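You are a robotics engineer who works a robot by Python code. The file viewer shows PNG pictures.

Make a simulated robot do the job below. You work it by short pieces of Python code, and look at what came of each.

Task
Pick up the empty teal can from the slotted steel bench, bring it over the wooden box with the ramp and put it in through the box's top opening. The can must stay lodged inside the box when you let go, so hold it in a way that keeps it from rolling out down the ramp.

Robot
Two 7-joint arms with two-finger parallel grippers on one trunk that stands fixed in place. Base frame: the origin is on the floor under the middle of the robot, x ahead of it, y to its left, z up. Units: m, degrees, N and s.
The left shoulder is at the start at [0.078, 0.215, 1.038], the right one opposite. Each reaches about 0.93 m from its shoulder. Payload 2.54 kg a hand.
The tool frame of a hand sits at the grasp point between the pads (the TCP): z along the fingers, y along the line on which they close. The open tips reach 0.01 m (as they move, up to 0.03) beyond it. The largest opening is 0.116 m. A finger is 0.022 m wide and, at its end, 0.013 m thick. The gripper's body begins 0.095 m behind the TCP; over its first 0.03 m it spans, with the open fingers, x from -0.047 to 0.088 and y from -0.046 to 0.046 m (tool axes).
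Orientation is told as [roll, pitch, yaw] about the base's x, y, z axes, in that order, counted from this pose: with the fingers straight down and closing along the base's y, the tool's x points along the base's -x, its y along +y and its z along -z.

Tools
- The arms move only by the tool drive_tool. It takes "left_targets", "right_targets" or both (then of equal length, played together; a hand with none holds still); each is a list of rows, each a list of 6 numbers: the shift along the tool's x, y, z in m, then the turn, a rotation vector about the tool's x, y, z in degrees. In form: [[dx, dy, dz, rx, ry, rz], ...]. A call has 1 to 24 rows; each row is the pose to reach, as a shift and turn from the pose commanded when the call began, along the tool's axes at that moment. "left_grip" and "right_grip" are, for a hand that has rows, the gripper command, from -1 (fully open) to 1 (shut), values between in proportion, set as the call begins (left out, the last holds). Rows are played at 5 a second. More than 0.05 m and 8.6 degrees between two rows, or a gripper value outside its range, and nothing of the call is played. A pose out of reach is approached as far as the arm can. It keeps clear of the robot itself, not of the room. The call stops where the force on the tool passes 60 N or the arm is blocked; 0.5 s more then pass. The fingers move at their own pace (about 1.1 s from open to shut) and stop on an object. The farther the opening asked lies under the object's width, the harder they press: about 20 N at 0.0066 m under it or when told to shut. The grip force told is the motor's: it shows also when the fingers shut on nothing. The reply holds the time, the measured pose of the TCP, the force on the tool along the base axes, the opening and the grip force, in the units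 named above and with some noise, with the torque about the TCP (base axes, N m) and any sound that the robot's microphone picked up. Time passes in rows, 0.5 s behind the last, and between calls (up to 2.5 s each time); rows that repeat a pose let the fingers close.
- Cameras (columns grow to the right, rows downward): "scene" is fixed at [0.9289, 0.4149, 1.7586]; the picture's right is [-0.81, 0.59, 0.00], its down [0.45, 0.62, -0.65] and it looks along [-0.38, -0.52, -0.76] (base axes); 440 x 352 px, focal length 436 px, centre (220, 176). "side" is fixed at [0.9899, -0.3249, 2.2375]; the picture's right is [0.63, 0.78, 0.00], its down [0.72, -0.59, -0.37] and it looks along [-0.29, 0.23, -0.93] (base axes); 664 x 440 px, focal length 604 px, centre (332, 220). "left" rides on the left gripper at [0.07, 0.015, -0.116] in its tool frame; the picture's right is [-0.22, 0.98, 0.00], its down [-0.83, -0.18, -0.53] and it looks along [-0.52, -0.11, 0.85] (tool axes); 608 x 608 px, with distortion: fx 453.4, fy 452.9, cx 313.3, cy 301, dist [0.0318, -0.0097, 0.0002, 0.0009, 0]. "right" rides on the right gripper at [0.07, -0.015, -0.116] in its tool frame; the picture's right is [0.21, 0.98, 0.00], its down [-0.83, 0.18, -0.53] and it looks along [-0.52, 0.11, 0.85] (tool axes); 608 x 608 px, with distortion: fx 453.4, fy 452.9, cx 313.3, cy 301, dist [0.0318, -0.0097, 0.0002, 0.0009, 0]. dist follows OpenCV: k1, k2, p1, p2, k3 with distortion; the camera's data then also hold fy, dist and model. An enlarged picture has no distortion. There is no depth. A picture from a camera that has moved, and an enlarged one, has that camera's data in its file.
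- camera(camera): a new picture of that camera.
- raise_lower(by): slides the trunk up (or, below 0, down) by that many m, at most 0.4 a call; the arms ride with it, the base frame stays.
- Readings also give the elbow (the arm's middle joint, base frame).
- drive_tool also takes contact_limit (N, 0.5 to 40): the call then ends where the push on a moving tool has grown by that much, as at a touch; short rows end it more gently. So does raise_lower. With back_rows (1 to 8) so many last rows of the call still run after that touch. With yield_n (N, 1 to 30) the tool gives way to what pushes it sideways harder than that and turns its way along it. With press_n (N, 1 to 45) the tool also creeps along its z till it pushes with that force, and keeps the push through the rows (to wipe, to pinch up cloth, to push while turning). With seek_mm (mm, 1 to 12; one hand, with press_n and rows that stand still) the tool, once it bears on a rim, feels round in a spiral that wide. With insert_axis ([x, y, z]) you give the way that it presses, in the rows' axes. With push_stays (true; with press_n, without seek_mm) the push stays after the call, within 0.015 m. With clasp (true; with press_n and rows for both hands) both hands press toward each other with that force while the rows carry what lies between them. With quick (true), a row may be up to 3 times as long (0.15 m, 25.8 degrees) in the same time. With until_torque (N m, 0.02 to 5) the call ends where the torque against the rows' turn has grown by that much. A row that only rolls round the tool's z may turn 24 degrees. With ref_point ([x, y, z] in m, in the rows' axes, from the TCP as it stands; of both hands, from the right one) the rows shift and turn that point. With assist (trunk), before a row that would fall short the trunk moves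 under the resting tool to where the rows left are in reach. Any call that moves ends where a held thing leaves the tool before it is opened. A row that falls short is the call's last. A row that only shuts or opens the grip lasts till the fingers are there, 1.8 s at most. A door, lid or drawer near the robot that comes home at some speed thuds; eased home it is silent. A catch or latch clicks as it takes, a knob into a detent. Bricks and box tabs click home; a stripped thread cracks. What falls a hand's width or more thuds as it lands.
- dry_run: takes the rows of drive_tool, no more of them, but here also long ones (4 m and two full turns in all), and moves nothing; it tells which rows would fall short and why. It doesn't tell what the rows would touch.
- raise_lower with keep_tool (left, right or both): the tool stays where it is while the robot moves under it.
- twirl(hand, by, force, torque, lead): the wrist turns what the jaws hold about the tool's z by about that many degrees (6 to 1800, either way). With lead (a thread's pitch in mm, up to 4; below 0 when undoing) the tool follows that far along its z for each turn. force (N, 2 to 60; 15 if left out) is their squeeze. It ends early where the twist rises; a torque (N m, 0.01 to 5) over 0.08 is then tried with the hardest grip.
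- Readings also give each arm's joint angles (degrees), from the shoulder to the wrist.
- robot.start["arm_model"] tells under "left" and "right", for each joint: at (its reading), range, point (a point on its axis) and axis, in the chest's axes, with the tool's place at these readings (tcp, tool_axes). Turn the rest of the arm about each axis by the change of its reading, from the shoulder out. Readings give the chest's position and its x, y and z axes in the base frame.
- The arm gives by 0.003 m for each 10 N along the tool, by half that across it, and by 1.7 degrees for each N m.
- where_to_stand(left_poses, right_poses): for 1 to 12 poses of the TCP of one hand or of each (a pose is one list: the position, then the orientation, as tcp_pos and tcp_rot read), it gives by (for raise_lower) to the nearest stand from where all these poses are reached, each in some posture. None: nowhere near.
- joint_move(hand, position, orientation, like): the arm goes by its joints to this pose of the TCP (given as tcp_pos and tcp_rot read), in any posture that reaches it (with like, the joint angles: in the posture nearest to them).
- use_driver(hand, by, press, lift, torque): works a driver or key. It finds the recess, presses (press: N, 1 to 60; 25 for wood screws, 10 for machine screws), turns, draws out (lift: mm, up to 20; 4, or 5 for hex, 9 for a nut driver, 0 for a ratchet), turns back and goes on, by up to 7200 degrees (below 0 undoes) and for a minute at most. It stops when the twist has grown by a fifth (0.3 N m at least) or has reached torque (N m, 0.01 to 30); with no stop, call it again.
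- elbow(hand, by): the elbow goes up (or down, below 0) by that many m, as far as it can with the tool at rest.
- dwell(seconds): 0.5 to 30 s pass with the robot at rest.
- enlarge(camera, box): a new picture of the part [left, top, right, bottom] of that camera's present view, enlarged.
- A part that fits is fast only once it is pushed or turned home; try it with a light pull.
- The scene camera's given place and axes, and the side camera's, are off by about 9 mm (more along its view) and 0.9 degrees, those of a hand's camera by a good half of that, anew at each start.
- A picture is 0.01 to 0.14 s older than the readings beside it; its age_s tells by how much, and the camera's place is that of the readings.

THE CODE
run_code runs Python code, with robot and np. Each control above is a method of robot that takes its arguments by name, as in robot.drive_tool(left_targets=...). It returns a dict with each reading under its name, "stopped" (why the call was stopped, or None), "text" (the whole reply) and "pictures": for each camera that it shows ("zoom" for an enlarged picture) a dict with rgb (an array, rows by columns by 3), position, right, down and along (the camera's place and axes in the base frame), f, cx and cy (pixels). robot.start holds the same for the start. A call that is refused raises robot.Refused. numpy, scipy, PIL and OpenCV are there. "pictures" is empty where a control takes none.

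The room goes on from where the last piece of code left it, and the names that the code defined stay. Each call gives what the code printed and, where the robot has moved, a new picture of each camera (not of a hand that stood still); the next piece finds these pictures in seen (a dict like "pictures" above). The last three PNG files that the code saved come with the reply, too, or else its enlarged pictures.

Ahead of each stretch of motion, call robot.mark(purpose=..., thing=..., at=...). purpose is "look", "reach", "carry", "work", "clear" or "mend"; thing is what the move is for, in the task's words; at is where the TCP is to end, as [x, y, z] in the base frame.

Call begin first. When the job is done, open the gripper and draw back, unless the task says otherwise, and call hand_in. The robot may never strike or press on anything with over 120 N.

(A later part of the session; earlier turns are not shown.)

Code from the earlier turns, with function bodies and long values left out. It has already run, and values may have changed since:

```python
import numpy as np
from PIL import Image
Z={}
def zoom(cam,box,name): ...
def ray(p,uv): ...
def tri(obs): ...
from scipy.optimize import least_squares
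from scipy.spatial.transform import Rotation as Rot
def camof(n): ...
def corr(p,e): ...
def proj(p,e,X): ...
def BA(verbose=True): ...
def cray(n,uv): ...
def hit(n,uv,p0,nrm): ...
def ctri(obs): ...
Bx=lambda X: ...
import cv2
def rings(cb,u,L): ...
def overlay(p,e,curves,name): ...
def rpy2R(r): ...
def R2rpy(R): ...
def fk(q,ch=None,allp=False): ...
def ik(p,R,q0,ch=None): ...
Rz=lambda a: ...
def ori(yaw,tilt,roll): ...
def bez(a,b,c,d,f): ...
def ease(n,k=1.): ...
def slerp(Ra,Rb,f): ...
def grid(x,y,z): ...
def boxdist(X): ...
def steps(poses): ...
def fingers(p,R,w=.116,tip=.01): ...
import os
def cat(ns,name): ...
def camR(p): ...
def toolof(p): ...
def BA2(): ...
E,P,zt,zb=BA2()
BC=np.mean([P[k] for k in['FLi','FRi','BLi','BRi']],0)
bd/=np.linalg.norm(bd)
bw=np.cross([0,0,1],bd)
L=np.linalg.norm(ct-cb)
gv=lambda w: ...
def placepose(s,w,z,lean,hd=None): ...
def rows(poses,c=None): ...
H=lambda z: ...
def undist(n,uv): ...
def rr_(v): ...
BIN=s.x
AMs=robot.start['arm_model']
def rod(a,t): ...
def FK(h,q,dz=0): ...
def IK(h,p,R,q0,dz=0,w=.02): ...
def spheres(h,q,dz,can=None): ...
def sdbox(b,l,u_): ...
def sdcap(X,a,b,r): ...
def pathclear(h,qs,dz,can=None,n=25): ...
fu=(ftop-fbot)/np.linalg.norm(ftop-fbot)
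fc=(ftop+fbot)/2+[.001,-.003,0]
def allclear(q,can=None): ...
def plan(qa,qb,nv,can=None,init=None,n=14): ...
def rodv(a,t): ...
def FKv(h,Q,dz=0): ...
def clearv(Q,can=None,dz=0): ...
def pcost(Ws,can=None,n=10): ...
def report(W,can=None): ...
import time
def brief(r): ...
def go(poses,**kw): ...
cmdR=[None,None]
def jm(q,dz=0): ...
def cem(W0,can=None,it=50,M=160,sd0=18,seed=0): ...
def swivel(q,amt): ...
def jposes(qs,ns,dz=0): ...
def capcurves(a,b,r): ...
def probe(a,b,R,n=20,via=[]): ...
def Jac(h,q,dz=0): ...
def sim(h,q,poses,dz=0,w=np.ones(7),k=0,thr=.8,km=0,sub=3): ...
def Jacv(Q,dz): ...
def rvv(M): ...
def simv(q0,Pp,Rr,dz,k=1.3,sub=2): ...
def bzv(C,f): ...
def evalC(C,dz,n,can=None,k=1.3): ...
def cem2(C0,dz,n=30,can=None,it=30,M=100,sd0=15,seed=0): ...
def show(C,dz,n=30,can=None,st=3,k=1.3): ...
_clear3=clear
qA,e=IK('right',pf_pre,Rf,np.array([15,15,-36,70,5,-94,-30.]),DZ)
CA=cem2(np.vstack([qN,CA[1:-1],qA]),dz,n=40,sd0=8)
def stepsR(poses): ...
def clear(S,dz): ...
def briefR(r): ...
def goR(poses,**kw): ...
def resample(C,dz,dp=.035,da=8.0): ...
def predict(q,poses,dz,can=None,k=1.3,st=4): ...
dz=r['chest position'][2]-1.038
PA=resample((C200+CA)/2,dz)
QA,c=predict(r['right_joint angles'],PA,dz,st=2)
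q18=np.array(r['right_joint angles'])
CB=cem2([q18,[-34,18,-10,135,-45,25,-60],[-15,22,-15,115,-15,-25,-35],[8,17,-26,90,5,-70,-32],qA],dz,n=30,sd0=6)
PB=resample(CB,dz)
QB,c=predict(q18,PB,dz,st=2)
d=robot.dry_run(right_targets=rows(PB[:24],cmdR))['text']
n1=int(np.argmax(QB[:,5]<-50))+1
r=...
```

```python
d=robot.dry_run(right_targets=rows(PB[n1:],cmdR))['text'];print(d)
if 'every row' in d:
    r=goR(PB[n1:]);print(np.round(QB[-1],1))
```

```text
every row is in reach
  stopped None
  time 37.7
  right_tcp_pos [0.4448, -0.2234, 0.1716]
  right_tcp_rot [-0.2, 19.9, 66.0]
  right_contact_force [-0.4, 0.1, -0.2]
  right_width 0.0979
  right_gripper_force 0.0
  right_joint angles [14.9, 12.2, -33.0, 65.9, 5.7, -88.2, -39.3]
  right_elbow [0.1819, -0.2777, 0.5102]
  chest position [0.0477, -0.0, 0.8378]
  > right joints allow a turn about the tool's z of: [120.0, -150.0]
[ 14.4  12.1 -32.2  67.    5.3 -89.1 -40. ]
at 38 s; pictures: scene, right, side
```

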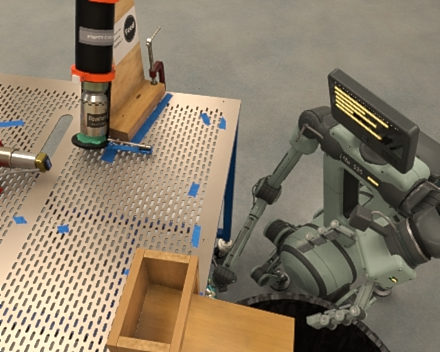

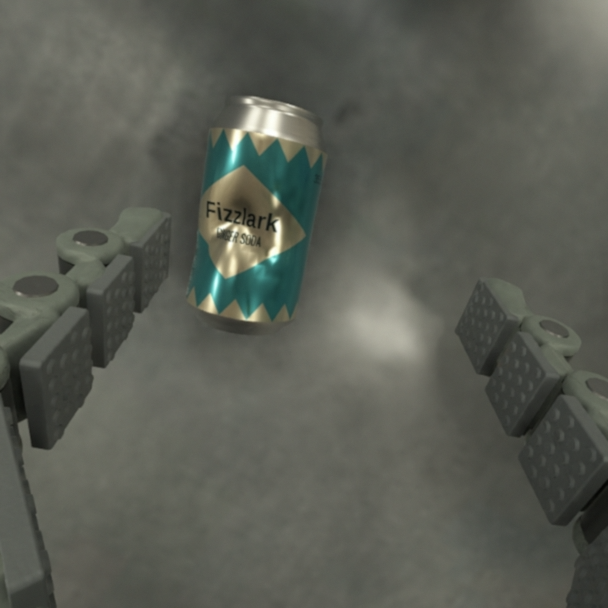

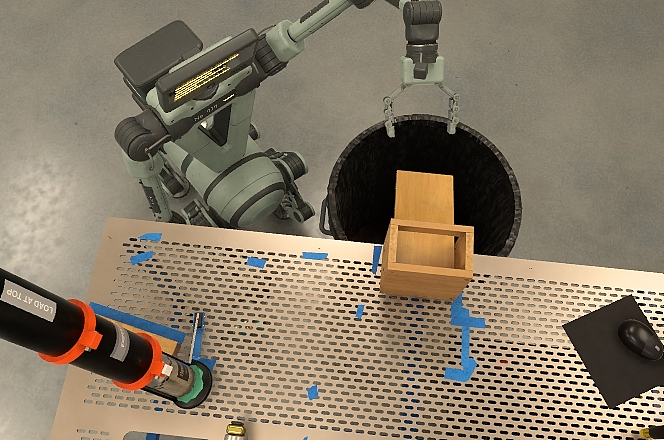

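```python
zoom('right',[110,70,400,360],'right_p');os.remove('right_p.png')
overlay(Z['right_p'],E['right'],rings(fc-fu*L/2,fu,L),'ov_right_p')
Z['right_0']=robot.start['pictures']['right'];Z['right_c']=seen['right']
RtcR=Rot.from_matrix(np.array(AMs['right']['tool_axes'])@camR(Z['right_box'])).as_matrix()
def toolofR(p):
    R=camR(p)@RtcR.T;return p['position']-R@np.array([.07,-.015,-.116]),R
TR0=toolofR(Z['right_0']);TRc=toolofR(Z['right_c']);print(TRc[0],R2rpy(TRc[1]))
for sy in(-1,1):
    print(proj(Z['right_0'],E['right'],TR0[0]+TR0[1]@[.0117,sy*.0714,-.0168]))
for uv in[(91,237),(36,286),(555,328)]:
    X=hit('right_c',undist('right_c',uv),TRc[0]+TRc[1][:,0]*.0117,TRc[1][:,0]);print(TRc[1].T@(X-TRc[0]))
im=Z['right_0']['rgb'];Image.fromarray(np.hstack([im[215:275,0:60],im[320:380,548:608]])).resize((1200,600),Image.BICUBIC).save('caps.png')
```

```text
right_p (608, 608, 3) {'position': array([ 0.447 , -0.253 ,  0.3035]), 'right': array([-0.9751,  0.2105,  0.0692]), 'down': array([0.2207, 0.9503, 0.2199]), 'along': array([-0.0195,  0.2297, -0.973 ]), 'f': 955.0, 'cx': 425.7, 'cy': 483.4, 'age_s': 0.039}
[ 0.4444 -0.2231  0.1705] [-0.275  19.918  66.1183]
[[ 32.4572 248.513 ]]
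[[601.4061 356.0897]]
[ 0.0117 -0.0629 -0.006 ]
[ 0.0117 -0.0635 -0.0311]
[ 0.0117  0.0634 -0.0066]
at 38 s; pictures: ov_right_p.png, caps.png
```

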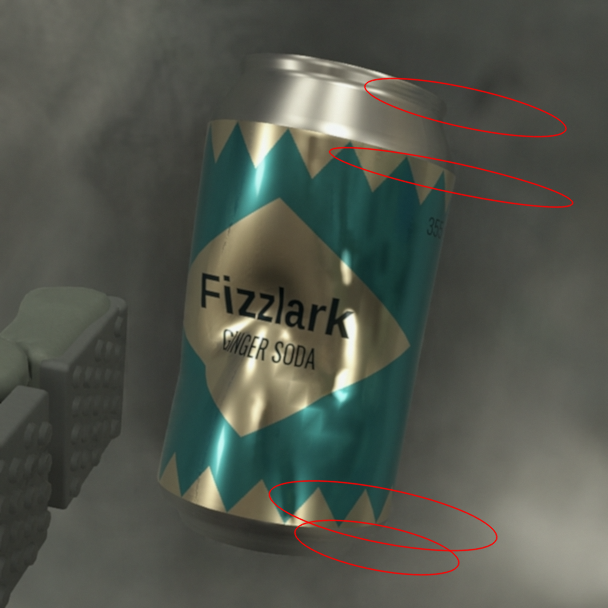

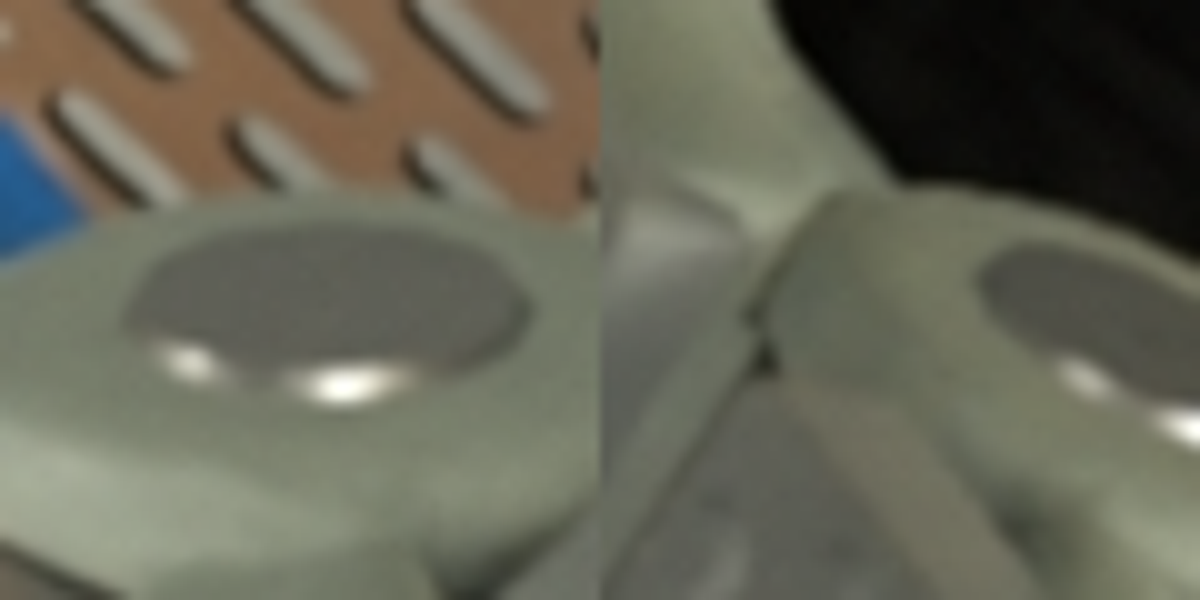

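```python
a=robot.camera(camera='right')['pictures']['right']
def shiftof(im1,im2,box=(195,150,315,300)):
    g1=cv2.cvtColor(im1,cv2.COLOR_RGB2GRAY);g2=cv2.cvtColor(im2,cv2.COLOR_RGB2GRAY)
    m=cv2.matchTemplate(g2,g1[box[1]:box[3],box[0]:box[2]],cv2.TM_CCOEFF_NORMED);_,s,_,l=cv2.minMaxLoc(m);return l[0]-box[0],l[1]-box[1],round(s,3)
print(shiftof(Z['right_c']['rgb'],a['rgb']))
A_=hit('right_p',(210,122),*H(.033));B_=hit('right_p',(456,173),*H(.033));C_=hit('right_p',(158,482),*H(.033));D_=hit('right_p',(388,521),*H(.033))
print(np.linalg.norm(A_-B_),np.linalg.norm(C_-D_));s1=(A_+B_)/2;s0=(C_+D_)/2;fu2=(s1-s0)/np.linalg.norm(s1-s0)
fc2=(s1+s0)/2+fu2*.004;print(fc,fc2,np.linalg.norm(s1-s0),np.degrees(np.arctan2(fu2[1],fu2[0])))
zoom('right',[110,70,400,360],'right_p');os.remove('right_p.png')
overlay(Z['right_p'],E['right'],rings(fc2-fu2*L/2,fu2,L),'ov_right_p')
```

```text
(0, 0, 1.0)
0.06567138009600341 0.0656170405249958
[ 0.4381 -0.2361  0.033 ] [ 0.4672 -0.248   0.033 ] 0.09764853986602276 -113.26310660365736
right_p (608, 608, 3) {'position': array([ 0.447 , -0.253 ,  0.3035]), 'right': array([-0.9751,  0.2105,  0.0692]), 'down': array([0.2207, 0.9503, 0.2199]), 'along': array([-0.0195,  0.2297, -0.973 ]), 'f': 955.0, 'cx': 425.7, 'cy': 483.4, 'age_s': 0.039}
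at 38 s; pictures: ov_right_p.png
```

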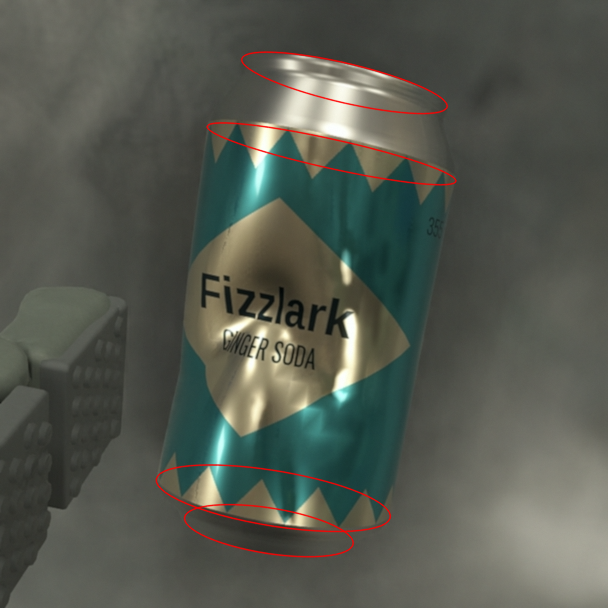

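```python
fc,fu=fc2,fu2;fy=np.degrees(np.arctan2(fu[1],fu[0]));TS=20
Rf=ori(fy,TS,180);pf=fc-fu*.008-.013*Rf[:,2];DROP=.064;pk=pf+[0,0,DROP]
PC=[(bez(cmdR[0],cmdR[0]+(pk-cmdR[0])*[.5,.5,.2],pk+[0,0,.02],pk,f),slerp(cmdR[1],Rf,f)) for f in ease(6,.7)]
QC,c=predict(r['right_joint angles'],PC,dz,st=2)
d=robot.dry_run(right_targets=rows(PC,cmdR))['text'];print(d)
if 'every row' in d:
    robot.mark(purpose='mend',thing='empty teal can',at=pf.tolist())
    r=goR(PC)
    zoom('right',[130,80,490,440],'right_p');os.remove('right_p.png')
    overlay(Z['right_p'],E['right'],rings(fc-fu*L/2,fu,L)+fingers(pf,Rf,.098,.02),'ov_right_p')
```

```text
min {'leg': 0.058, 'body': 0.019, 'hip': 0.069, 'rleg': 0.05, 'col': 0.038}
   2 [17, 11, -33, 61, 6, -85, -40] [ 0.46 -0.23  0.16] elb [ 0.2  -0.27  0.51] {'body': 0.034, 'rleg': 0.055, 'col': 0.047}
   4 [21, 8, -33, 48, 6, -78, -42] [ 0.47 -0.24  0.13] elb [ 0.22 -0.26  0.52] {'body': 0.025, 'col': 0.042}
   6 [24, 6, -34, 39, 6, -73, -42] [ 0.47 -0.24  0.11] elb [ 0.24 -0.24  0.52] {'body': 0.019, 'col': 0.038}
every row is in reach
  stopped None
  time 39.4
  right_tcp_pos [0.4751, -0.2336, 0.1093]
  right_tcp_rot [-0.3, 19.9, 66.5]
  right_contact_force [-0.6, 0.7, 0.2]
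  right_width 0.0979
  right_gripper_force 0.0
  right_joint angles [24.8, 5.6, -33.7, 37.5, 5.5, -71.7, -42.0]
  right_elbow [0.2406, -0.2372, 0.5289]
  chest position [0.0478, -0.0, 0.8378]
  > right joints allow a turn about the tool's z of: [200.0, -140.0]
right_p (608, 608, 3) {'position': array([ 0.4781, -0.2648,  0.2428]), 'right': array([-0.9765,  0.2038,  0.0695]), 'down': array([0.2143, 0.9515, 0.2211]), 'along': array([-0.0212,  0.2308, -0.9728]), 'f': 769.0, 'cx': 309.8, 'cy': 372.6, 'age_s': 0.013}
at 39 s; pictures: scene, right, side, ov_right_p.png
```

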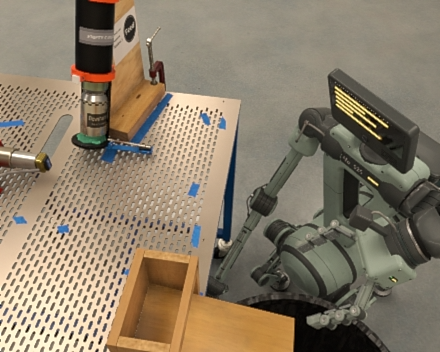

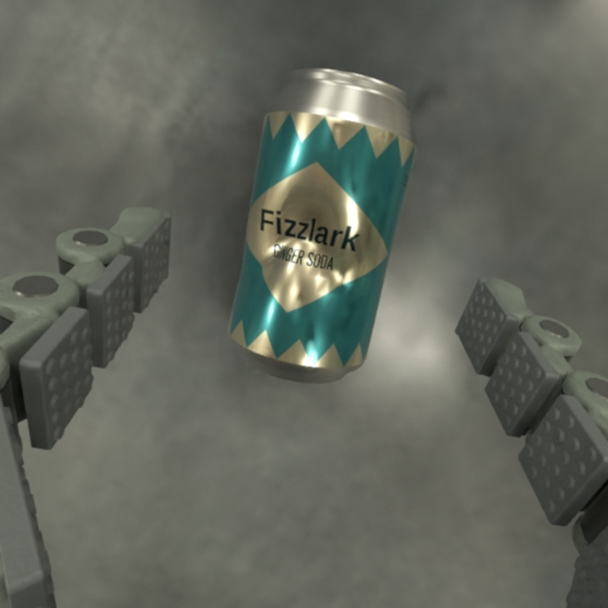

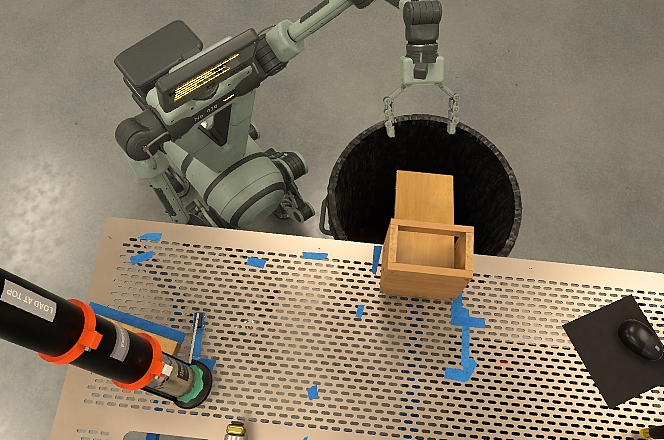

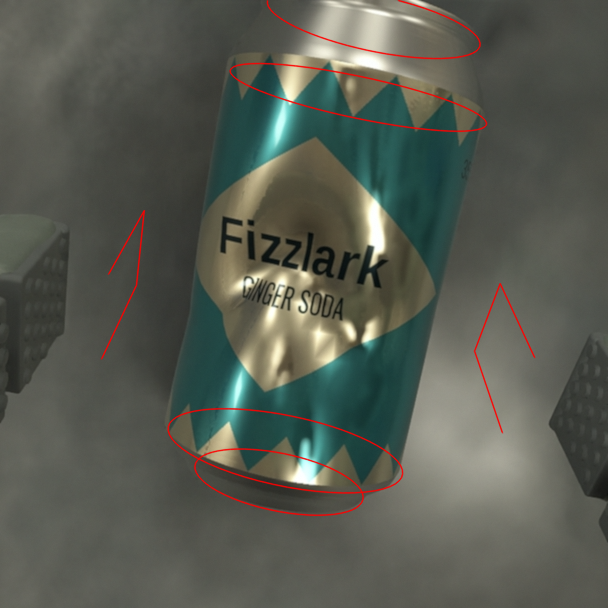

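```python
r=robot.raise_lower(by=-DROP);briefR(r)
dz=r['chest position'][2]-1.038;cmdR[0]=cmdR[0]-[0,0,DROP]
if r['stopped'] is None and np.linalg.norm(np.array(r['right_tcp_pos'])-pf)<.005:
    r=goR([tuple(cmdR)],right_grip=1)
```

```text
stopped None
  time 40.7
  right_tcp_pos [0.476, -0.2355, 0.053]
  right_tcp_rot [-0.3, 19.9, 66.4]
  right_contact_force [-1.2, 0.2, 0.7]
  right_width 0.0979
  right_gripper_force 0.0
  right_joint angles [24.4, 5.6, -32.8, 38.0, 4.8, -71.9, -42.3]
  right_elbow [0.2364, -0.2394, 0.4694]
  chest position [0.0488, 0.0003, 0.7806]
  > right hand out of reach, approached as far as the arm can: row 1 (row 1: the arm would meet the robot's body; short by 0.008 m and 0.0 degrees)
at 41 s; pictures: scene, right, left, side
```

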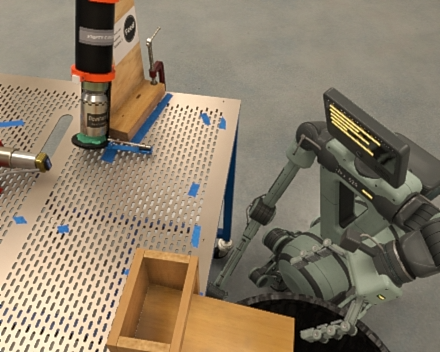

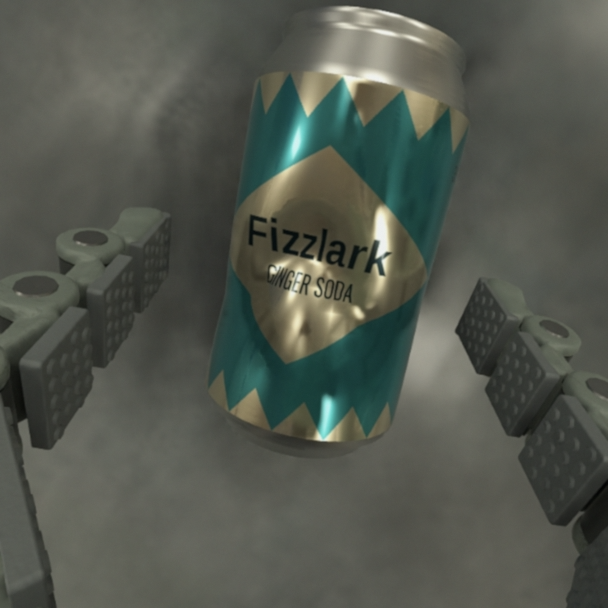

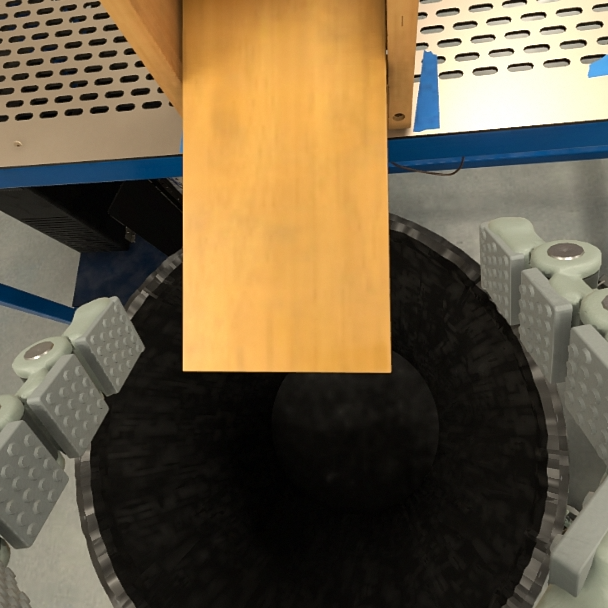

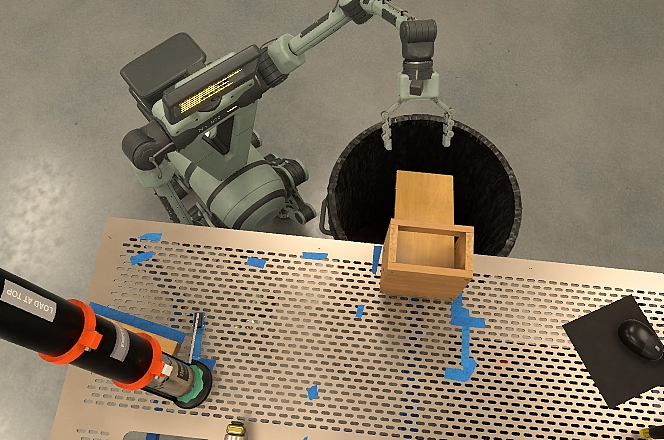

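```python
for dd in(0,.008,.016,.024,.032,.04,.05,.06,.08):
    print(dd,robot.dry_run(right_targets=[(Rf.T@[0,0,-dd]).tolist()+[0,0,0]])['text'])
print(r['text'])
```

```text
0 every row is in reach
0.008 every row is in reach
0.016 every row is in reach
0.024 every row is in reach
0.032 every row is in reach
0.04 right hand would fall short: row 1 (row 1: joint 4 at its end (1 is at the shoulder); short by 0.006 m and 0.0 degrees; no clear posture reaches the last pose from here; it does with the tool turned by [12.0, -27.0, 7.0] degrees about the base axes; with assist the robot looks for a place from which the rows are in reach)
0.05 right hand would fall short: row 1 (row 1: the arm is stretched; short by 0.015 m and 0.0 degrees; no clear posture reaches the last pose from here; it does with the tool turned by [12.0, -27.0, 7.0] degrees about the base axes; with assist the robot looks for a place from which the rows are in reach)
0.06 right hand would fall short: row 1 (row 1: joint 4 at its end (1 is at the shoulder); short by 0.026 m and 0.0 degrees; no clear posture reaches the last pose from here; with assist the robot looks for a place from which the rows are in reach)
0.08 right hand would fall short: row 1 (row 1: joint 4 at its end (1 is at the shoulder); short by 0.046 m and 0.0 degrees; no clear posture reaches the last pose from here; with assist the robot looks for a place from which the rows are in reach)
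time: 40.7
left_tcp_pos: [0.623, 0.241, 1.0731]
left_tcp_rot: [-0.4, 47.3, 144.6]
left_contact_force: [-0.4, 1.0, 0.8]
left_ft_torque: [0.03, 0.01, -0.04]
left_width: 0.1159
left_gripper_force: 0.1
left_joint angles: [152.5, 38.2, -119.4, 59.8, 136.5, -78.5, 167.2]
left_elbow: [0.2184, 0.4182, 1.0271]
right_tcp_pos: [0.476, -0.2355, 0.053]
right_tcp_rot: [-0.3, 19.9, 66.4]
right_contact_force: [-1.2, 0.2, 0.7]
right_ft_torque: [0.04, 0.03, 0.02]
right_width: 0.0979
right_gripper_force: 0.0
right_joint angles: [24.4, 5.6, -32.8, 38.0, 4.8, -71.9, -42.3]
right_elbow: [0.2364, -0.2394, 0.4694]
right hand out of reach, approached as far as the arm can: row 1 (row 1: the arm would meet the robot's body; short by 0.008 m and 0.0 degrees)
trunk travel left (down, up): [-0.018, 0.271]
chest position: [0.0488, 0.0003, 0.7806]
chest axes: [[1.0, 0.0, -0.0001], [0.0, 1.0, 0.0], [0.0001, 0.0, 1.0]]
at 41 s; pictures: scene, side
```

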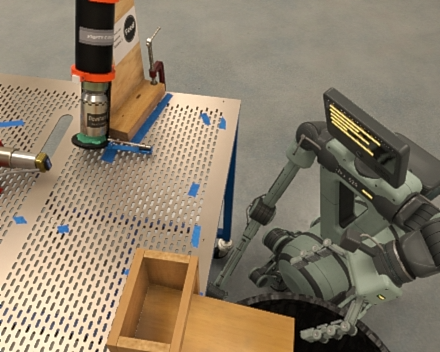

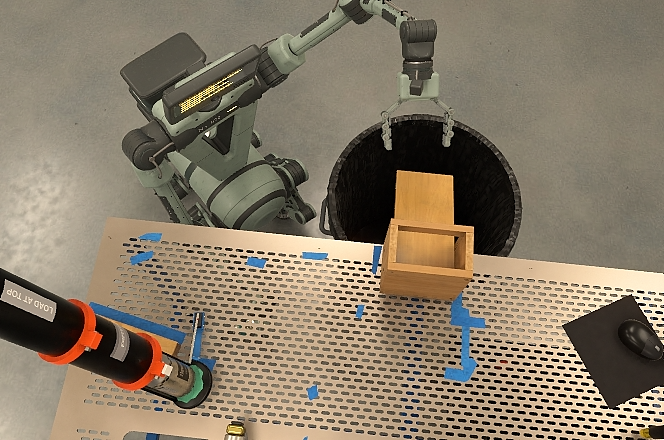

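```python
r=goR([(cmdR[0]-[0,0,.002],cmdR[1])])
cmdR[0]=np.r_[cmdR[0][:2],r['right_tcp_pos'][2]] if r['right_tcp_pos'][2]>.048 and 'out of reach' not in r['text'] else cmdR[0]
if r['right_tcp_pos'][2]>.048 and 'out of reach' not in r['text']:
    r=goR([(np.r_[cmdR[0][:2],.043],cmdR[1])])
if r['stopped'] is None and r['right_tcp_pos'][2]<.047:
    r=goR([tuple(cmdR)],right_grip=1)
```

```text
stopped None
  time 41.1
  right_tcp_pos [0.4746, -0.2347, 0.052]
  right_tcp_rot [-0.3, 19.9, 66.4]
  right_contact_force [-0.5, 0.4, -0.1]
  right_width 0.0979
  right_gripper_force 0.1
  right_joint angles [24.6, 5.5, -32.8, 37.5, 4.8, -71.6, -42.3]
  right_elbow [0.2375, -0.2403, 0.471]
  chest position [0.0487, 0.0003, 0.7805]
  > right joints allow a turn about the tool's z of: [10.0, -140.0]
  stopped None
  time 41.8
  right_tcp_pos [0.4755, -0.2364, 0.0416]
  right_tcp_rot [-0.3, 19.9, 66.4]
  right_contact_force [0.5, 0.4, 0.0]
  right_width 0.0979
  right_gripper_force 0.0
  right_joint angles [26.2, 4.2, -32.9, 32.5, 4.7, -68.6, -42.4]
  right_elbow [0.2455, -0.2327, 0.4761]
  chest position [0.0487, 0.0003, 0.7805]
  > right joints allow a turn about the tool's z of: [70.0, -140.0]
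  stopped None
  time 43.1
  right_tcp_pos [0.4754, -0.2364, 0.0417]
  right_tcp_rot [-0.3, 19.9, 66.4]
  right_contact_force [0.3, 0.1, 1.1]
  right_mean force [0.18, -0.11, 0.32]
  right_width 0.0613
  right_gripper_force 17.7
  right_joint angles [26.1, 4.2, -32.9, 32.7, 4.7, -68.7, -42.4]
  right_elbow [0.2455, -0.2327, 0.4761]
  chest position [0.0487, 0.0003, 0.7805]
  > right joints allow a turn about the tool's z of: [70.0, -140.0]
at 43 s; pictures: scene, right, side
```

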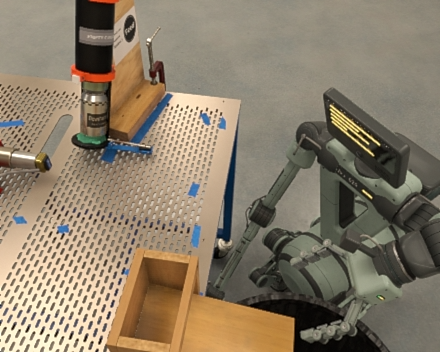

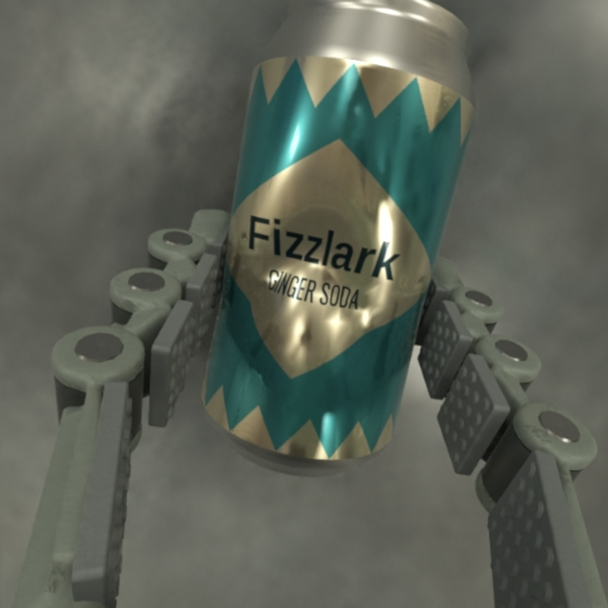

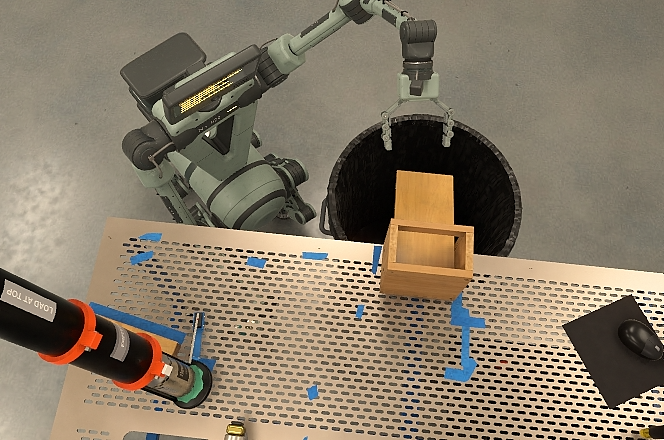

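```python
Z['right_g']=seen['right'];TRg=toolofR(Z['right_g']);print(TRg[0],R2rpy(TRg[1]))
fc_t=TRg[1].T@(fc-TRg[0]);fc_t[1]=0;fu_t=TRg[1].T@fu;print(fc_t,fu_t)
overlay(Z['right_g'],E['right'],[c@TRg[1].T+TRg[0] for c in rings(fc_t-fu_t*L/2,fu_t,L)],'ov_right_g')
HS=np.array([[0,s*.045,z,.017] for s in(-1,1) for z in(0.015,-.015,-.045)]+[[0,s*.035,-.08,.02] for s in(-1,1)]+[[0,0,-.125,.055],[.075,-.015,-.13,.028],[0,0,-.18,.042]])
CANS=np.array([[*(fc_t+fu_t*t),.038] for t in(-.033,0,.033)])
qG=np.array(r['right_joint angles']);dz=r['chest position'][2]-1.038;qW=np.array(r['left_joint angles'])
def setpose(hd,s_,w_,h):
    Rs=ori(hd,90-TS,0);return np.r_[(BC+bd*s_+bw*w_)[:2],zt+L/2+h]-Rs@fc_t,Rs
for hd in(-45,-30,-15):
  for s_,w_ in((.07,-.30),(.07,-.24),(.11,-.24)):
    for q2 in(-6,):
        p,R=setpose(hd,s_,w_,0)
        def rf(q):
            pp,RR,_=FK('right',q);return np.r_[(pp-p)*1000,np.degrees(Rot.from_matrix(RR@R.T).as_rotvec())*3,q[1]-q2]
        q=least_squares(rf,[36,-6,-25,106,-61,-76,33]).x;S=spheres('right',q,0);c=clear(S,0)
        print(hd,s_,w_,np.round(q),'arm-top',round(c['top'][:11].min(),3),{k:round(float(v.min()),3) for k,v in c.items() if v.min()<.08})
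```

```text
[ 0.4765 -0.2348  0.0422] [-0.2533 19.9169 66.4868]
[0.0117 0.     0.014 ] [ 0.9402 -0.0029  0.3407]
-45 0.07 -0.3 [  44.   -6.  -31.  101.  -52. -107.   43.] arm-top 0.043 {'top': 0.028, 'col': 0.016}
-45 0.07 -0.24 [  53.   -6.  -37.   87.  -44. -108.   54.] arm-top 0.013 {'top': 0.013, 'col': 0.017}
-45 0.11 -0.24 [  53.   -6.  -32.   84.  -45. -102.   52.] arm-top 0.012 {'top': 0.012, 'col': 0.017}
-30 0.07 -0.3 [ 37.  -6. -25. 112. -43. -96.  31.] arm-top 0.064 {'top': 0.025, 'body': 0.047, 'col': 0.017}
-30 0.07 -0.24 [ 44.  -6. -30. 100. -41. -96.  40.] arm-top 0.042 {'top': 0.025, 'col': 0.016}
-30 0.11 -0.24 [ 45.  -6. -24.  97. -40. -90.  37.] arm-top 0.036 {'top': 0.023, 'col': 0.017}
-15 0.07 -0.3 [ 32.  -6. -17. 121. -29. -88.  17.] arm-top 0.058 {'top': 0.023, 'body': 0.026, 'col': 0.017}
-15 0.07 -0.24 [ 38.  -6. -22. 109. -30. -86.  25.] arm-top 0.051 {'top': 0.023, 'body': 0.052, 'col': 0.017}
-15 0.11 -0.24 [ 39.  -6. -16. 106. -27. -82.  22.] arm-top 0.03 {'top': 0.023, 'body': 0.059, 'col': 0.017}
at 43 s; pictures: ov_right_g.png
```

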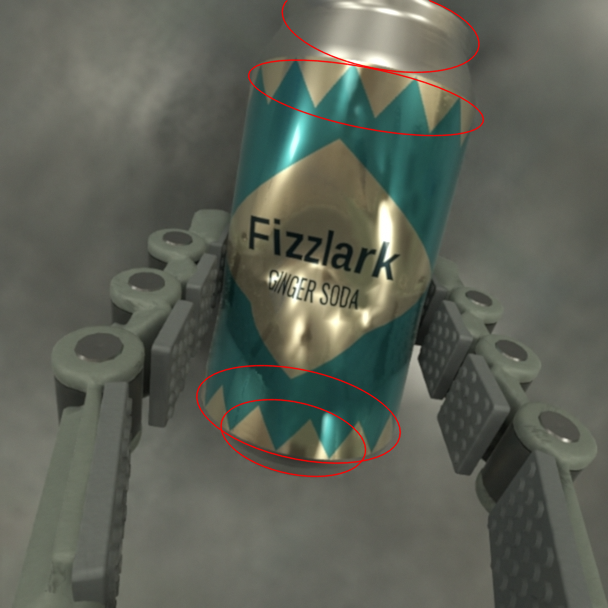

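```python
HDS,SS,WS=-27,.08,-.27
p,R=setpose(HDS,SS,WS,.06)
def rf(q):
    pp,RR,_=FK('right',q);return np.r_[(pp-p)*1000,np.degrees(Rot.from_matrix(RR@R.T).as_rotvec())*3,q[1]+5]
qS=least_squares(rf,[36,-6,-25,106,-45,-90,33]).x;print(qS)
t0=time.time()
CU=cem2([qG,[5,25,-35,100,5,-95,-30],[-35,40,-25,150,10,-70,-20],[0,5,-50,145,0,-30,0],[50,-10,-55,125,-20,-50,20],qS],0,n=36,can=CANS,it=50,M=120,sd0=14)
show(CU,0,n=36,can=CANS,st=2);print(time.time()-t0)
for k in(.7,3):show(CU,0,n=36,can=CANS,st=36,k=k)
```

```text
[ 48.5936  -5.     -24.8546 106.4371 -35.9376 -99.9627  29.786 ]
cost 0.009988521538540098 {'top': 0.05, 'leg': 0.06, 'bin': 0.079, 'handle': 0.072, 'body': 0.02, 'hip': 0.072, 'col': 0.003}
   [21, 8, -29, 47, 4, -72, -30] [ 0.49 -0.24  0.33] elb [ 0.22 -0.25  0.72] {'body': 0.025, 'col': 0.041}
   [16, 11, -25, 63, 2, -75, -19] [ 0.51 -0.24  0.37] elb [ 0.19 -0.27  0.71] {'body': 0.04, 'col': 0.047}
   [9, 13, -22, 80, -1, -77, -11] [ 0.52 -0.23  0.42] elb [ 0.15 -0.28  0.7 ] {'body': 0.036, 'col': 0.051}
   [2, 14, -21, 96, -3, -78, -6] [ 0.51 -0.21  0.48] elb [ 0.11 -0.29  0.7 ] {'body': 0.033, 'col': 0.053}
   [-3, 14, -21, 111, -3, -77, -4] [ 0.5  -0.17  0.55] elb [ 0.08 -0.29  0.7 ] {'body': 0.041, 'col': 0.054}
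   [-7, 15, -23, 124, -3, -75, -5] [ 0.48 -0.12  0.62] elb [ 0.05 -0.3   0.7 ] {'col': 0.055}
   [-9, 16, -27, 133, -2, -73, -7] [ 0.47 -0.08  0.68] elb [ 0.04 -0.3   0.7 ] {'col': 0.053}
   [-7, 16, -31, 139, -1, -70, -11] [ 0.46 -0.04  0.74] elb [ 0.05 -0.3   0.7 ] {'col': 0.043}
   [-2, 16, -35, 143, 0, -67, -15] [0.46 0.   0.8 ] elb [ 0.08 -0.3   0.7 ] {'col': 0.04}
   [5, 14, -38, 143, 0, -66, -19] [0.46 0.03 0.86] elb [ 0.12 -0.29  0.7 ] {'col': 0.043}
   [12, 12, -40, 141, 0, -65, -22] [0.48 0.05 0.91] elb [ 0.17 -0.27  0.7 ] {'body': 0.055, 'col': 0.048}
   [21, 8, -40, 138, -2, -66, -25] [0.51 0.06 0.96] elb [ 0.21 -0.25  0.72] {'body': 0.039, 'col': 0.041}
   [28, 3, -38, 133, -7, -68, -25] [0.55 0.05 1.01] elb [ 0.26 -0.22  0.74] {'body': 0.028, 'col': 0.032}
   [34, -3, -34, 128, -14, -71, -22] [0.59 0.03 1.06] elb [ 0.29 -0.19  0.76] {'body': 0.033, 'col': 0.021}
   [39, -9, -30, 123, -24, -73, -16] [ 0.62 -0.01  1.1 ] elb [ 0.31 -0.15  0.78] {'col': 0.011}
   [43, -13, -25, 117, -33, -78, -4] [ 0.65 -0.06  1.11] elb [ 0.32 -0.13  0.8 ] {'col': 0.005}
   [45, -13, -21, 111, -40, -86, 10] [ 0.67 -0.11  1.08] elb [ 0.33 -0.13  0.81] {'col': 0.003}
   [45, -13, -19, 106, -43, -94, 23] [ 0.68 -0.14  1.03] elb [ 0.33 -0.13  0.81] {'top': 0.05, 'col': 0.004}
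9.962695360183716
cost 0.00998809895729326 {'top': 0.05, 'leg': 0.06, 'bin': 0.079, 'handle': 0.072, 'body': 0.02, 'hip': 0.072, 'col': -0.001}
   [44, -16, -16, 106, -46, -92, 20] [ 0.68 -0.14  1.03] elb [ 0.32 -0.11  0.81] {'top': 0.05, 'col': -0.001}
cost 0.011552395740279296 {'top': 0.043, 'leg': 0.06, 'bin': 0.078, 'handle': 0.072, 'body': 0.02, 'hip': 0.072, 'col': 0.009}
   [47, -10, -21, 106, -40, -97, 26] [ 0.68 -0.14  1.03] elb [ 0.34 -0.15  0.82] {'top': 0.046, 'col': 0.01}
at 43 s; pictures: none, as the robot has not moved
```

```python
robot.mark(purpose='mend',thing='empty teal can',at=setpose(HDS,SS,WS,0)[0].tolist())
r=robot.raise_lower(by=.257);briefR(r)
dz=r['chest position'][2]-1.038
a=robot.camera(camera='right')['pictures']['right'];print(shiftof(Z['right_g']['rgb'],a['rgb'],(240,120,420,400)))
TR=toolofR(a);print(TR[0],R2rpy(TR[1]))
cmdR[:]=[(TR[0]+np.array(r['right_tcp_pos']))/2,cmdR[1]]
CU[0]=r['right_joint angles'];PU=resample(CU,dz,dp=.035,da=7.5);print(len(PU),stepsR(PU));QU,c=predict(r['right_joint angles'],PU,dz,CANS,st=3)
print(robot.dry_run(right_targets=rows(PU[:24],cmdR))['text'])
print(robot.dry_run(right_targets=rows(PU[(len(PU)+1)%2::2],cmdR))['text']);print(np.round(rows(PU,cmdR),0)[3::4,3:])
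```

```text
stopped None
  time 46.9
  right_tcp_pos [0.4743, -0.235, 0.2987]
  right_tcp_rot [-0.3, 19.9, 66.4]
  right_contact_force [0.6, -0.5, -0.2]
  right_width 0.0613
  right_gripper_force 17.7
  right_joint angles [26.1, 4.1, -32.7, 32.3, 4.5, -68.5, -42.4]
  right_elbow [0.2493, -0.232, 0.7326]
  chest position [0.047, 0.0006, 1.0372]
(0, 0, 0.945)
[ 0.4749 -0.2353  0.2982] [-0.1823 19.8573 66.5184]
38 (np.float64(0.034), np.float64(7.57))
min {'top': 0.049, 'leg': 0.061, 'box': 0.079, 'bin': 0.078, 'handle': 0.072, 'body': 0.02, 'hip': 0.072, 'col': 0.005}
   3 [19, 9, -27, 53, 3, -73, -25] [ 0.5  -0.24  0.34] elb [ 0.21 -0.26  0.71] {'body': 0.031, 'col': 0.044}
   6 [8, 13, -22, 81, -1, -77, -10] [ 0.52 -0.23  0.42] elb [ 0.15 -0.29  0.7 ] {'body': 0.036, 'col': 0.051}
   9 [-1, 14, -20, 105, -3, -77, -5] [ 0.51 -0.19  0.52] elb [ 0.09 -0.29  0.7 ] {'body': 0.037, 'col': 0.053}
   12 [-7, 15, -23, 121, -3, -75, -5] [ 0.49 -0.13  0.6 ] elb [ 0.06 -0.3   0.7 ] {'body': 0.054, 'col': 0.054}
   15 [-9, 16, -27, 134, -2, -72, -8] [ 0.47 -0.08  0.68] elb [ 0.04 -0.3   0.7 ] {'col': 0.052}
   18 [-5, 16, -32, 141, -1, -69, -12] [ 0.46 -0.02  0.77] elb [ 0.06 -0.3   0.7 ] {'col': 0.04}
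   21 [5, 14, -38, 143, 0, -66, -19] [0.46 0.03 0.86] elb [ 0.12 -0.29  0.7 ] {'col': 0.043}
   24 [19, 9, -40, 139, -2, -66, -24] [0.5  0.06 0.95] elb [ 0.2  -0.26  0.71] {'body': 0.042, 'col': 0.042}
   27 [30, 1, -37, 132, -9, -69, -25] [0.56 0.05 1.03] elb [ 0.27 -0.21  0.74] {'body': 0.027, 'col': 0.028}
   30 [38, -8, -30, 124, -22, -73, -18] [0.62 0.   1.1 ] elb [ 0.3  -0.16  0.78] {'body': 0.052, 'col': 0.012}
   33 [43, -12, -25, 116, -34, -79, -3] [ 0.66 -0.06  1.11] elb [ 0.33 -0.13  0.8 ] {'col': 0.005}
   36 [46, -12, -22, 110, -40, -88, 14] [ 0.68 -0.11  1.07] elb [ 0.34 -0.13  0.81] {'col': 0.006}
   38 [46, -12, -20, 106, -42, -95, 24] [ 0.68 -0.14  1.02] elb [ 0.34 -0.14  0.81] {'top': 0.049, 'col': 0.007}
every row is in reach
every row is in reach
[[  7. -10.  27.]
 [ 16. -27.  41.]
 [ 21. -45.  38.]
 [ 26. -62.  26.]
 [ 37. -77.  11.]
 [ 55. -83.   1.]
 [ 67. -81.  14.]
 [ 65. -80.  47.]
 [ 51. -74.  78.]]
at 47 s; pictures: scene, right, left, side
```

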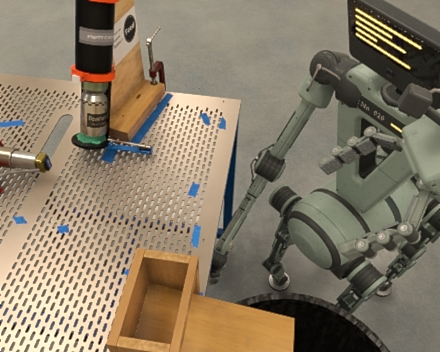

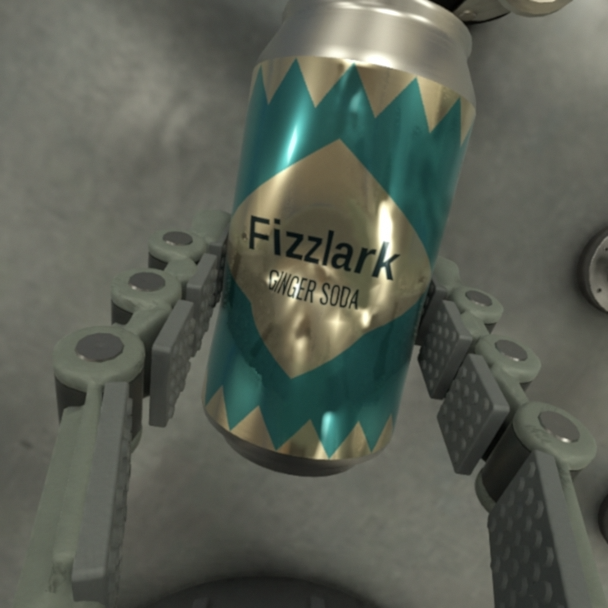

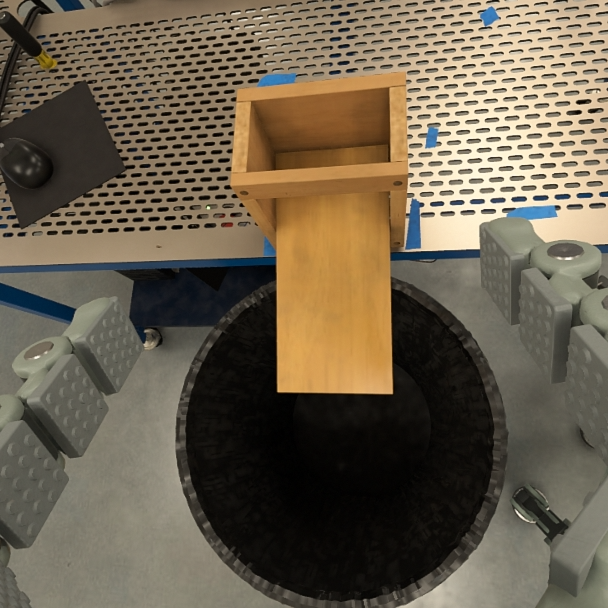

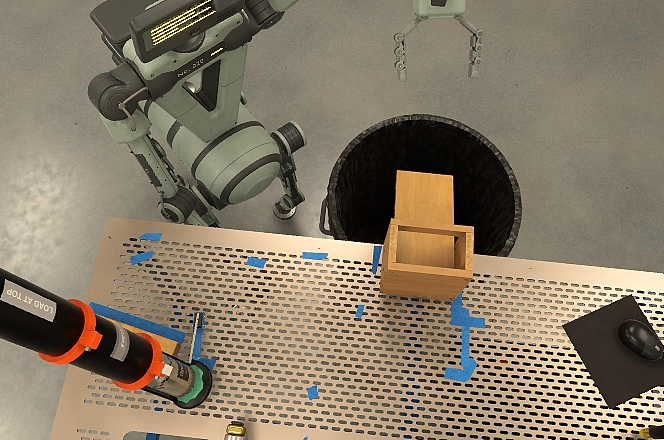

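```python
r=goR(PU[:22]);print(np.round(QU[21],1))
dz=r['chest position'][2]-1.038
Q2,c=predict(r['right_joint angles'],PU[22:],dz,CANS,st=4)
d=robot.dry_run(right_targets=rows(PU[22:],cmdR))['text'];print(d)
if r['stopped'] is None and 'every row' in d and 'out of reach' not in r['text'] and r['right_width']>.059 and min(c[k].min() for k in('top','leg','box','ramp'))>.035:
    r=goR(PU[22:]);print(np.round(Q2[-1],1))
```

```text
stopped None
  time 51.7
  right_tcp_pos [0.4713, 0.0426, 0.8871]
  right_tcp_rot [-68.7, -51.0, 107.8]
  right_contact_force [0.1, -0.1, -0.6]
  right_width 0.0613
  right_gripper_force 16.8
  right_joint angles [8.8, 13.6, -39.3, 142.4, 0.1, -64.5, -20.6]
  right_elbow [0.1469, -0.2865, 0.7028]
  chest position [0.0469, 0.0004, 1.0372]
  > right joints allow a turn about the tool's z of: [40.0, -280.0]
[  9.1  12.9 -39.  142.1   0.2 -65.3 -21.1]
min {'top': 0.049, 'leg': 0.065, 'box': 0.079, 'body': 0.029, 'hip': 0.079, 'col': 0.005}
   4 [27, 4, -38, 134, -6, -68, -25] [0.54 0.06 1.  ] elb [ 0.25 -0.23  0.73] {'body': 0.03, 'col': 0.034}
   8 [38, -8, -31, 124, -22, -73, -17] [0.62 0.   1.1 ] elb [ 0.3  -0.16  0.78] {'body': 0.053, 'col': 0.013}
   12 [45, -12, -24, 114, -36, -82, 3] [ 0.66 -0.08  1.1 ] elb [ 0.33 -0.13  0.81] {'col': 0.005}
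   16 [46, -12, -20, 106, -42, -95, 24] [ 0.68 -0.14  1.02] elb [ 0.34 -0.14  0.81] {'top': 0.049, 'col': 0.007}
every row is in reach
  stopped None
  time 55.4
  right_tcp_pos [0.6757, -0.1477, 1.0265]
  right_tcp_rot [0.5, -70.1, -27.4]
  right_contact_force [0.1, 0.4, -0.2]
  right_width 0.0613
  right_gripper_force 16.7
  right_joint angles [45.6, -10.9, -20.0, 107.8, -41.5, -96.2, 23.9]
  right_elbow [0.3368, -0.1409, 0.8132]
  chest position [0.0484, -0.0002, 1.0382]
  > right joints allow a turn about the tool's z of: [40.0, -300.0]
[ 45.7 -11.9 -19.6 106.5 -42.3 -95.2  23.9]
at 55 s; pictures: scene, right, side
```

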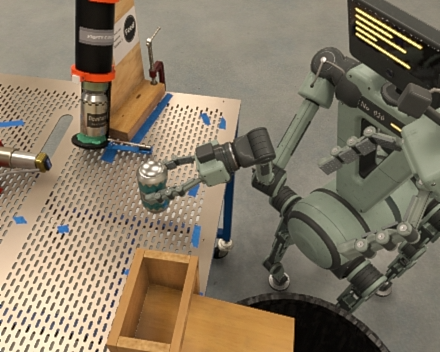

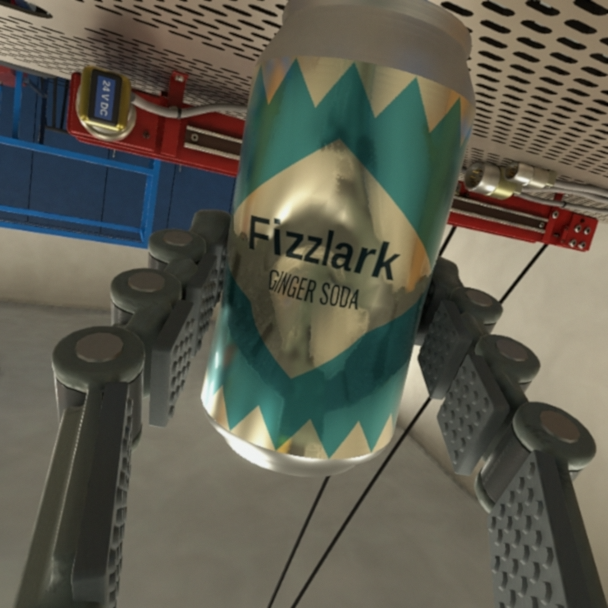

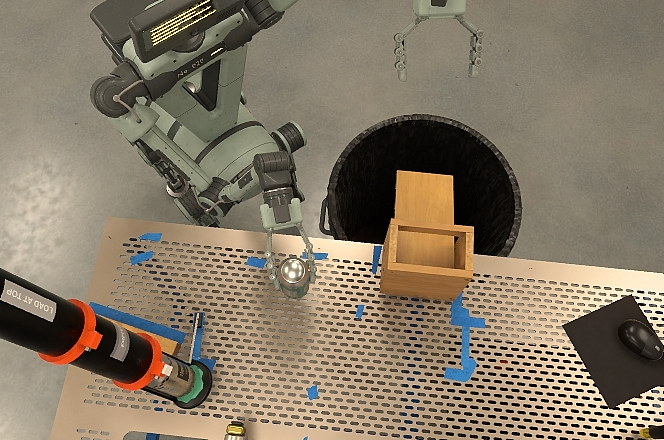

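```python
a=robot.camera(camera='right')['pictures']['right'];print(shiftof(Z['right_g']['rgb'],a['rgb'],(240,120,420,400)));TR=toolofR(a);print(TR[0],R2rpy(TR[1]),TR[1]@fu_t,TR[0]+TR[1]@(fc_t+fu_t*L/2),cmdR[0])
zoom('scene',[110,140,220,228],'scene_s');zoom('side',[250,240,340,310],'side_s')
for n in('scene_s','side_s'):
    overlay(Z[n],E[camof(n)],[c@TR[1].T+TR[0] for c in rings(fc_t-fu_t*L/2,fu_t,L)],'ov_'+n);os.remove(n+'.png')
pS,RS=setpose(HDS,SS,WS,0)
PD=[(cmdR[0]+(pS-cmdR[0])*f,RS) for f in np.linspace(0,1,9)[1:]]+[(pS,RS)]*6
predict(r['right_joint angles'],PD,0,st=2);print(robot.dry_run(right_targets=rows(PD,cmdR))['text'])
```

```text
(0, 0, 0.564)
[ 0.6749 -0.1467  1.026 ] [  0.2385 -69.8712 -27.2052] [-0.0039  0.0004 -1.    ] [ 0.6828 -0.1508  0.9494] [ 0.6799 -0.1442  1.0249]
scene_s (352, 440, 3) {'position': array([0.9289, 0.4149, 1.7586]), 'right': array([-0.8081,  0.589 ,  0.    ]), 'down': array([ 0.4486,  0.6154, -0.6481]), 'along': array([-0.3818, -0.5238, -0.7615]), 'f': 1743.1, 'cx': 440.0, 'cy': 144.0, 'age_s': 0.027}
side_s (440, 664, 3) {'position': array([ 0.9899, -0.3249,  2.2375]), 'right': array([0.6301, 0.7765, 0.    ]), 'down': array([ 0.721 , -0.5851, -0.3713]), 'along': array([-0.2883,  0.234 , -0.9285]), 'f': 3799.4, 'cx': 564.6, 'cy': -125.7, 'age_s': 0.022}
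min {'top': 0.023, 'body': 0.057, 'col': 0.009}
   2 [44, -9, -21, 107, -41, -95, 27] [ 0.68 -0.14  1.01] elb [ 0.33 -0.15  0.8 ] {'top': 0.053, 'col': 0.011}
   4 [43, -8, -22, 107, -40, -94, 28] [ 0.68 -0.14  1.  ] elb [ 0.32 -0.16  0.8 ] {'top': 0.052, 'col': 0.013}
   6 [41, -7, -23, 107, -40, -93, 30] [ 0.68 -0.14  0.98] elb [ 0.32 -0.16  0.79] {'top': 0.038, 'col': 0.014}
   8 [39, -7, -24, 108, -40, -92, 31] [ 0.68 -0.14  0.97] elb [ 0.31 -0.17  0.78] {'top': 0.023, 'col': 0.016}
   10 [39, -6, -24, 108, -40, -92, 31] [ 0.68 -0.14  0.97] elb [ 0.31 -0.17  0.78] {'top': 0.023, 'col': 0.016}
   12 [39, -6, -24, 108, -40, -92, 32] [ 0.68 -0.14  0.97] elb [ 0.31 -0.17  0.78] {'top': 0.023, 'col': 0.016}
   14 [39, -6, -24, 108, -40, -93, 32] [ 0.68 -0.14  0.97] elb [ 0.31 -0.17  0.78] {'top': 0.023, 'col': 0.016}
every row is in reach
at 55 s; pictures: scene, side, ov_scene_s.png, ov_side_s.png
```

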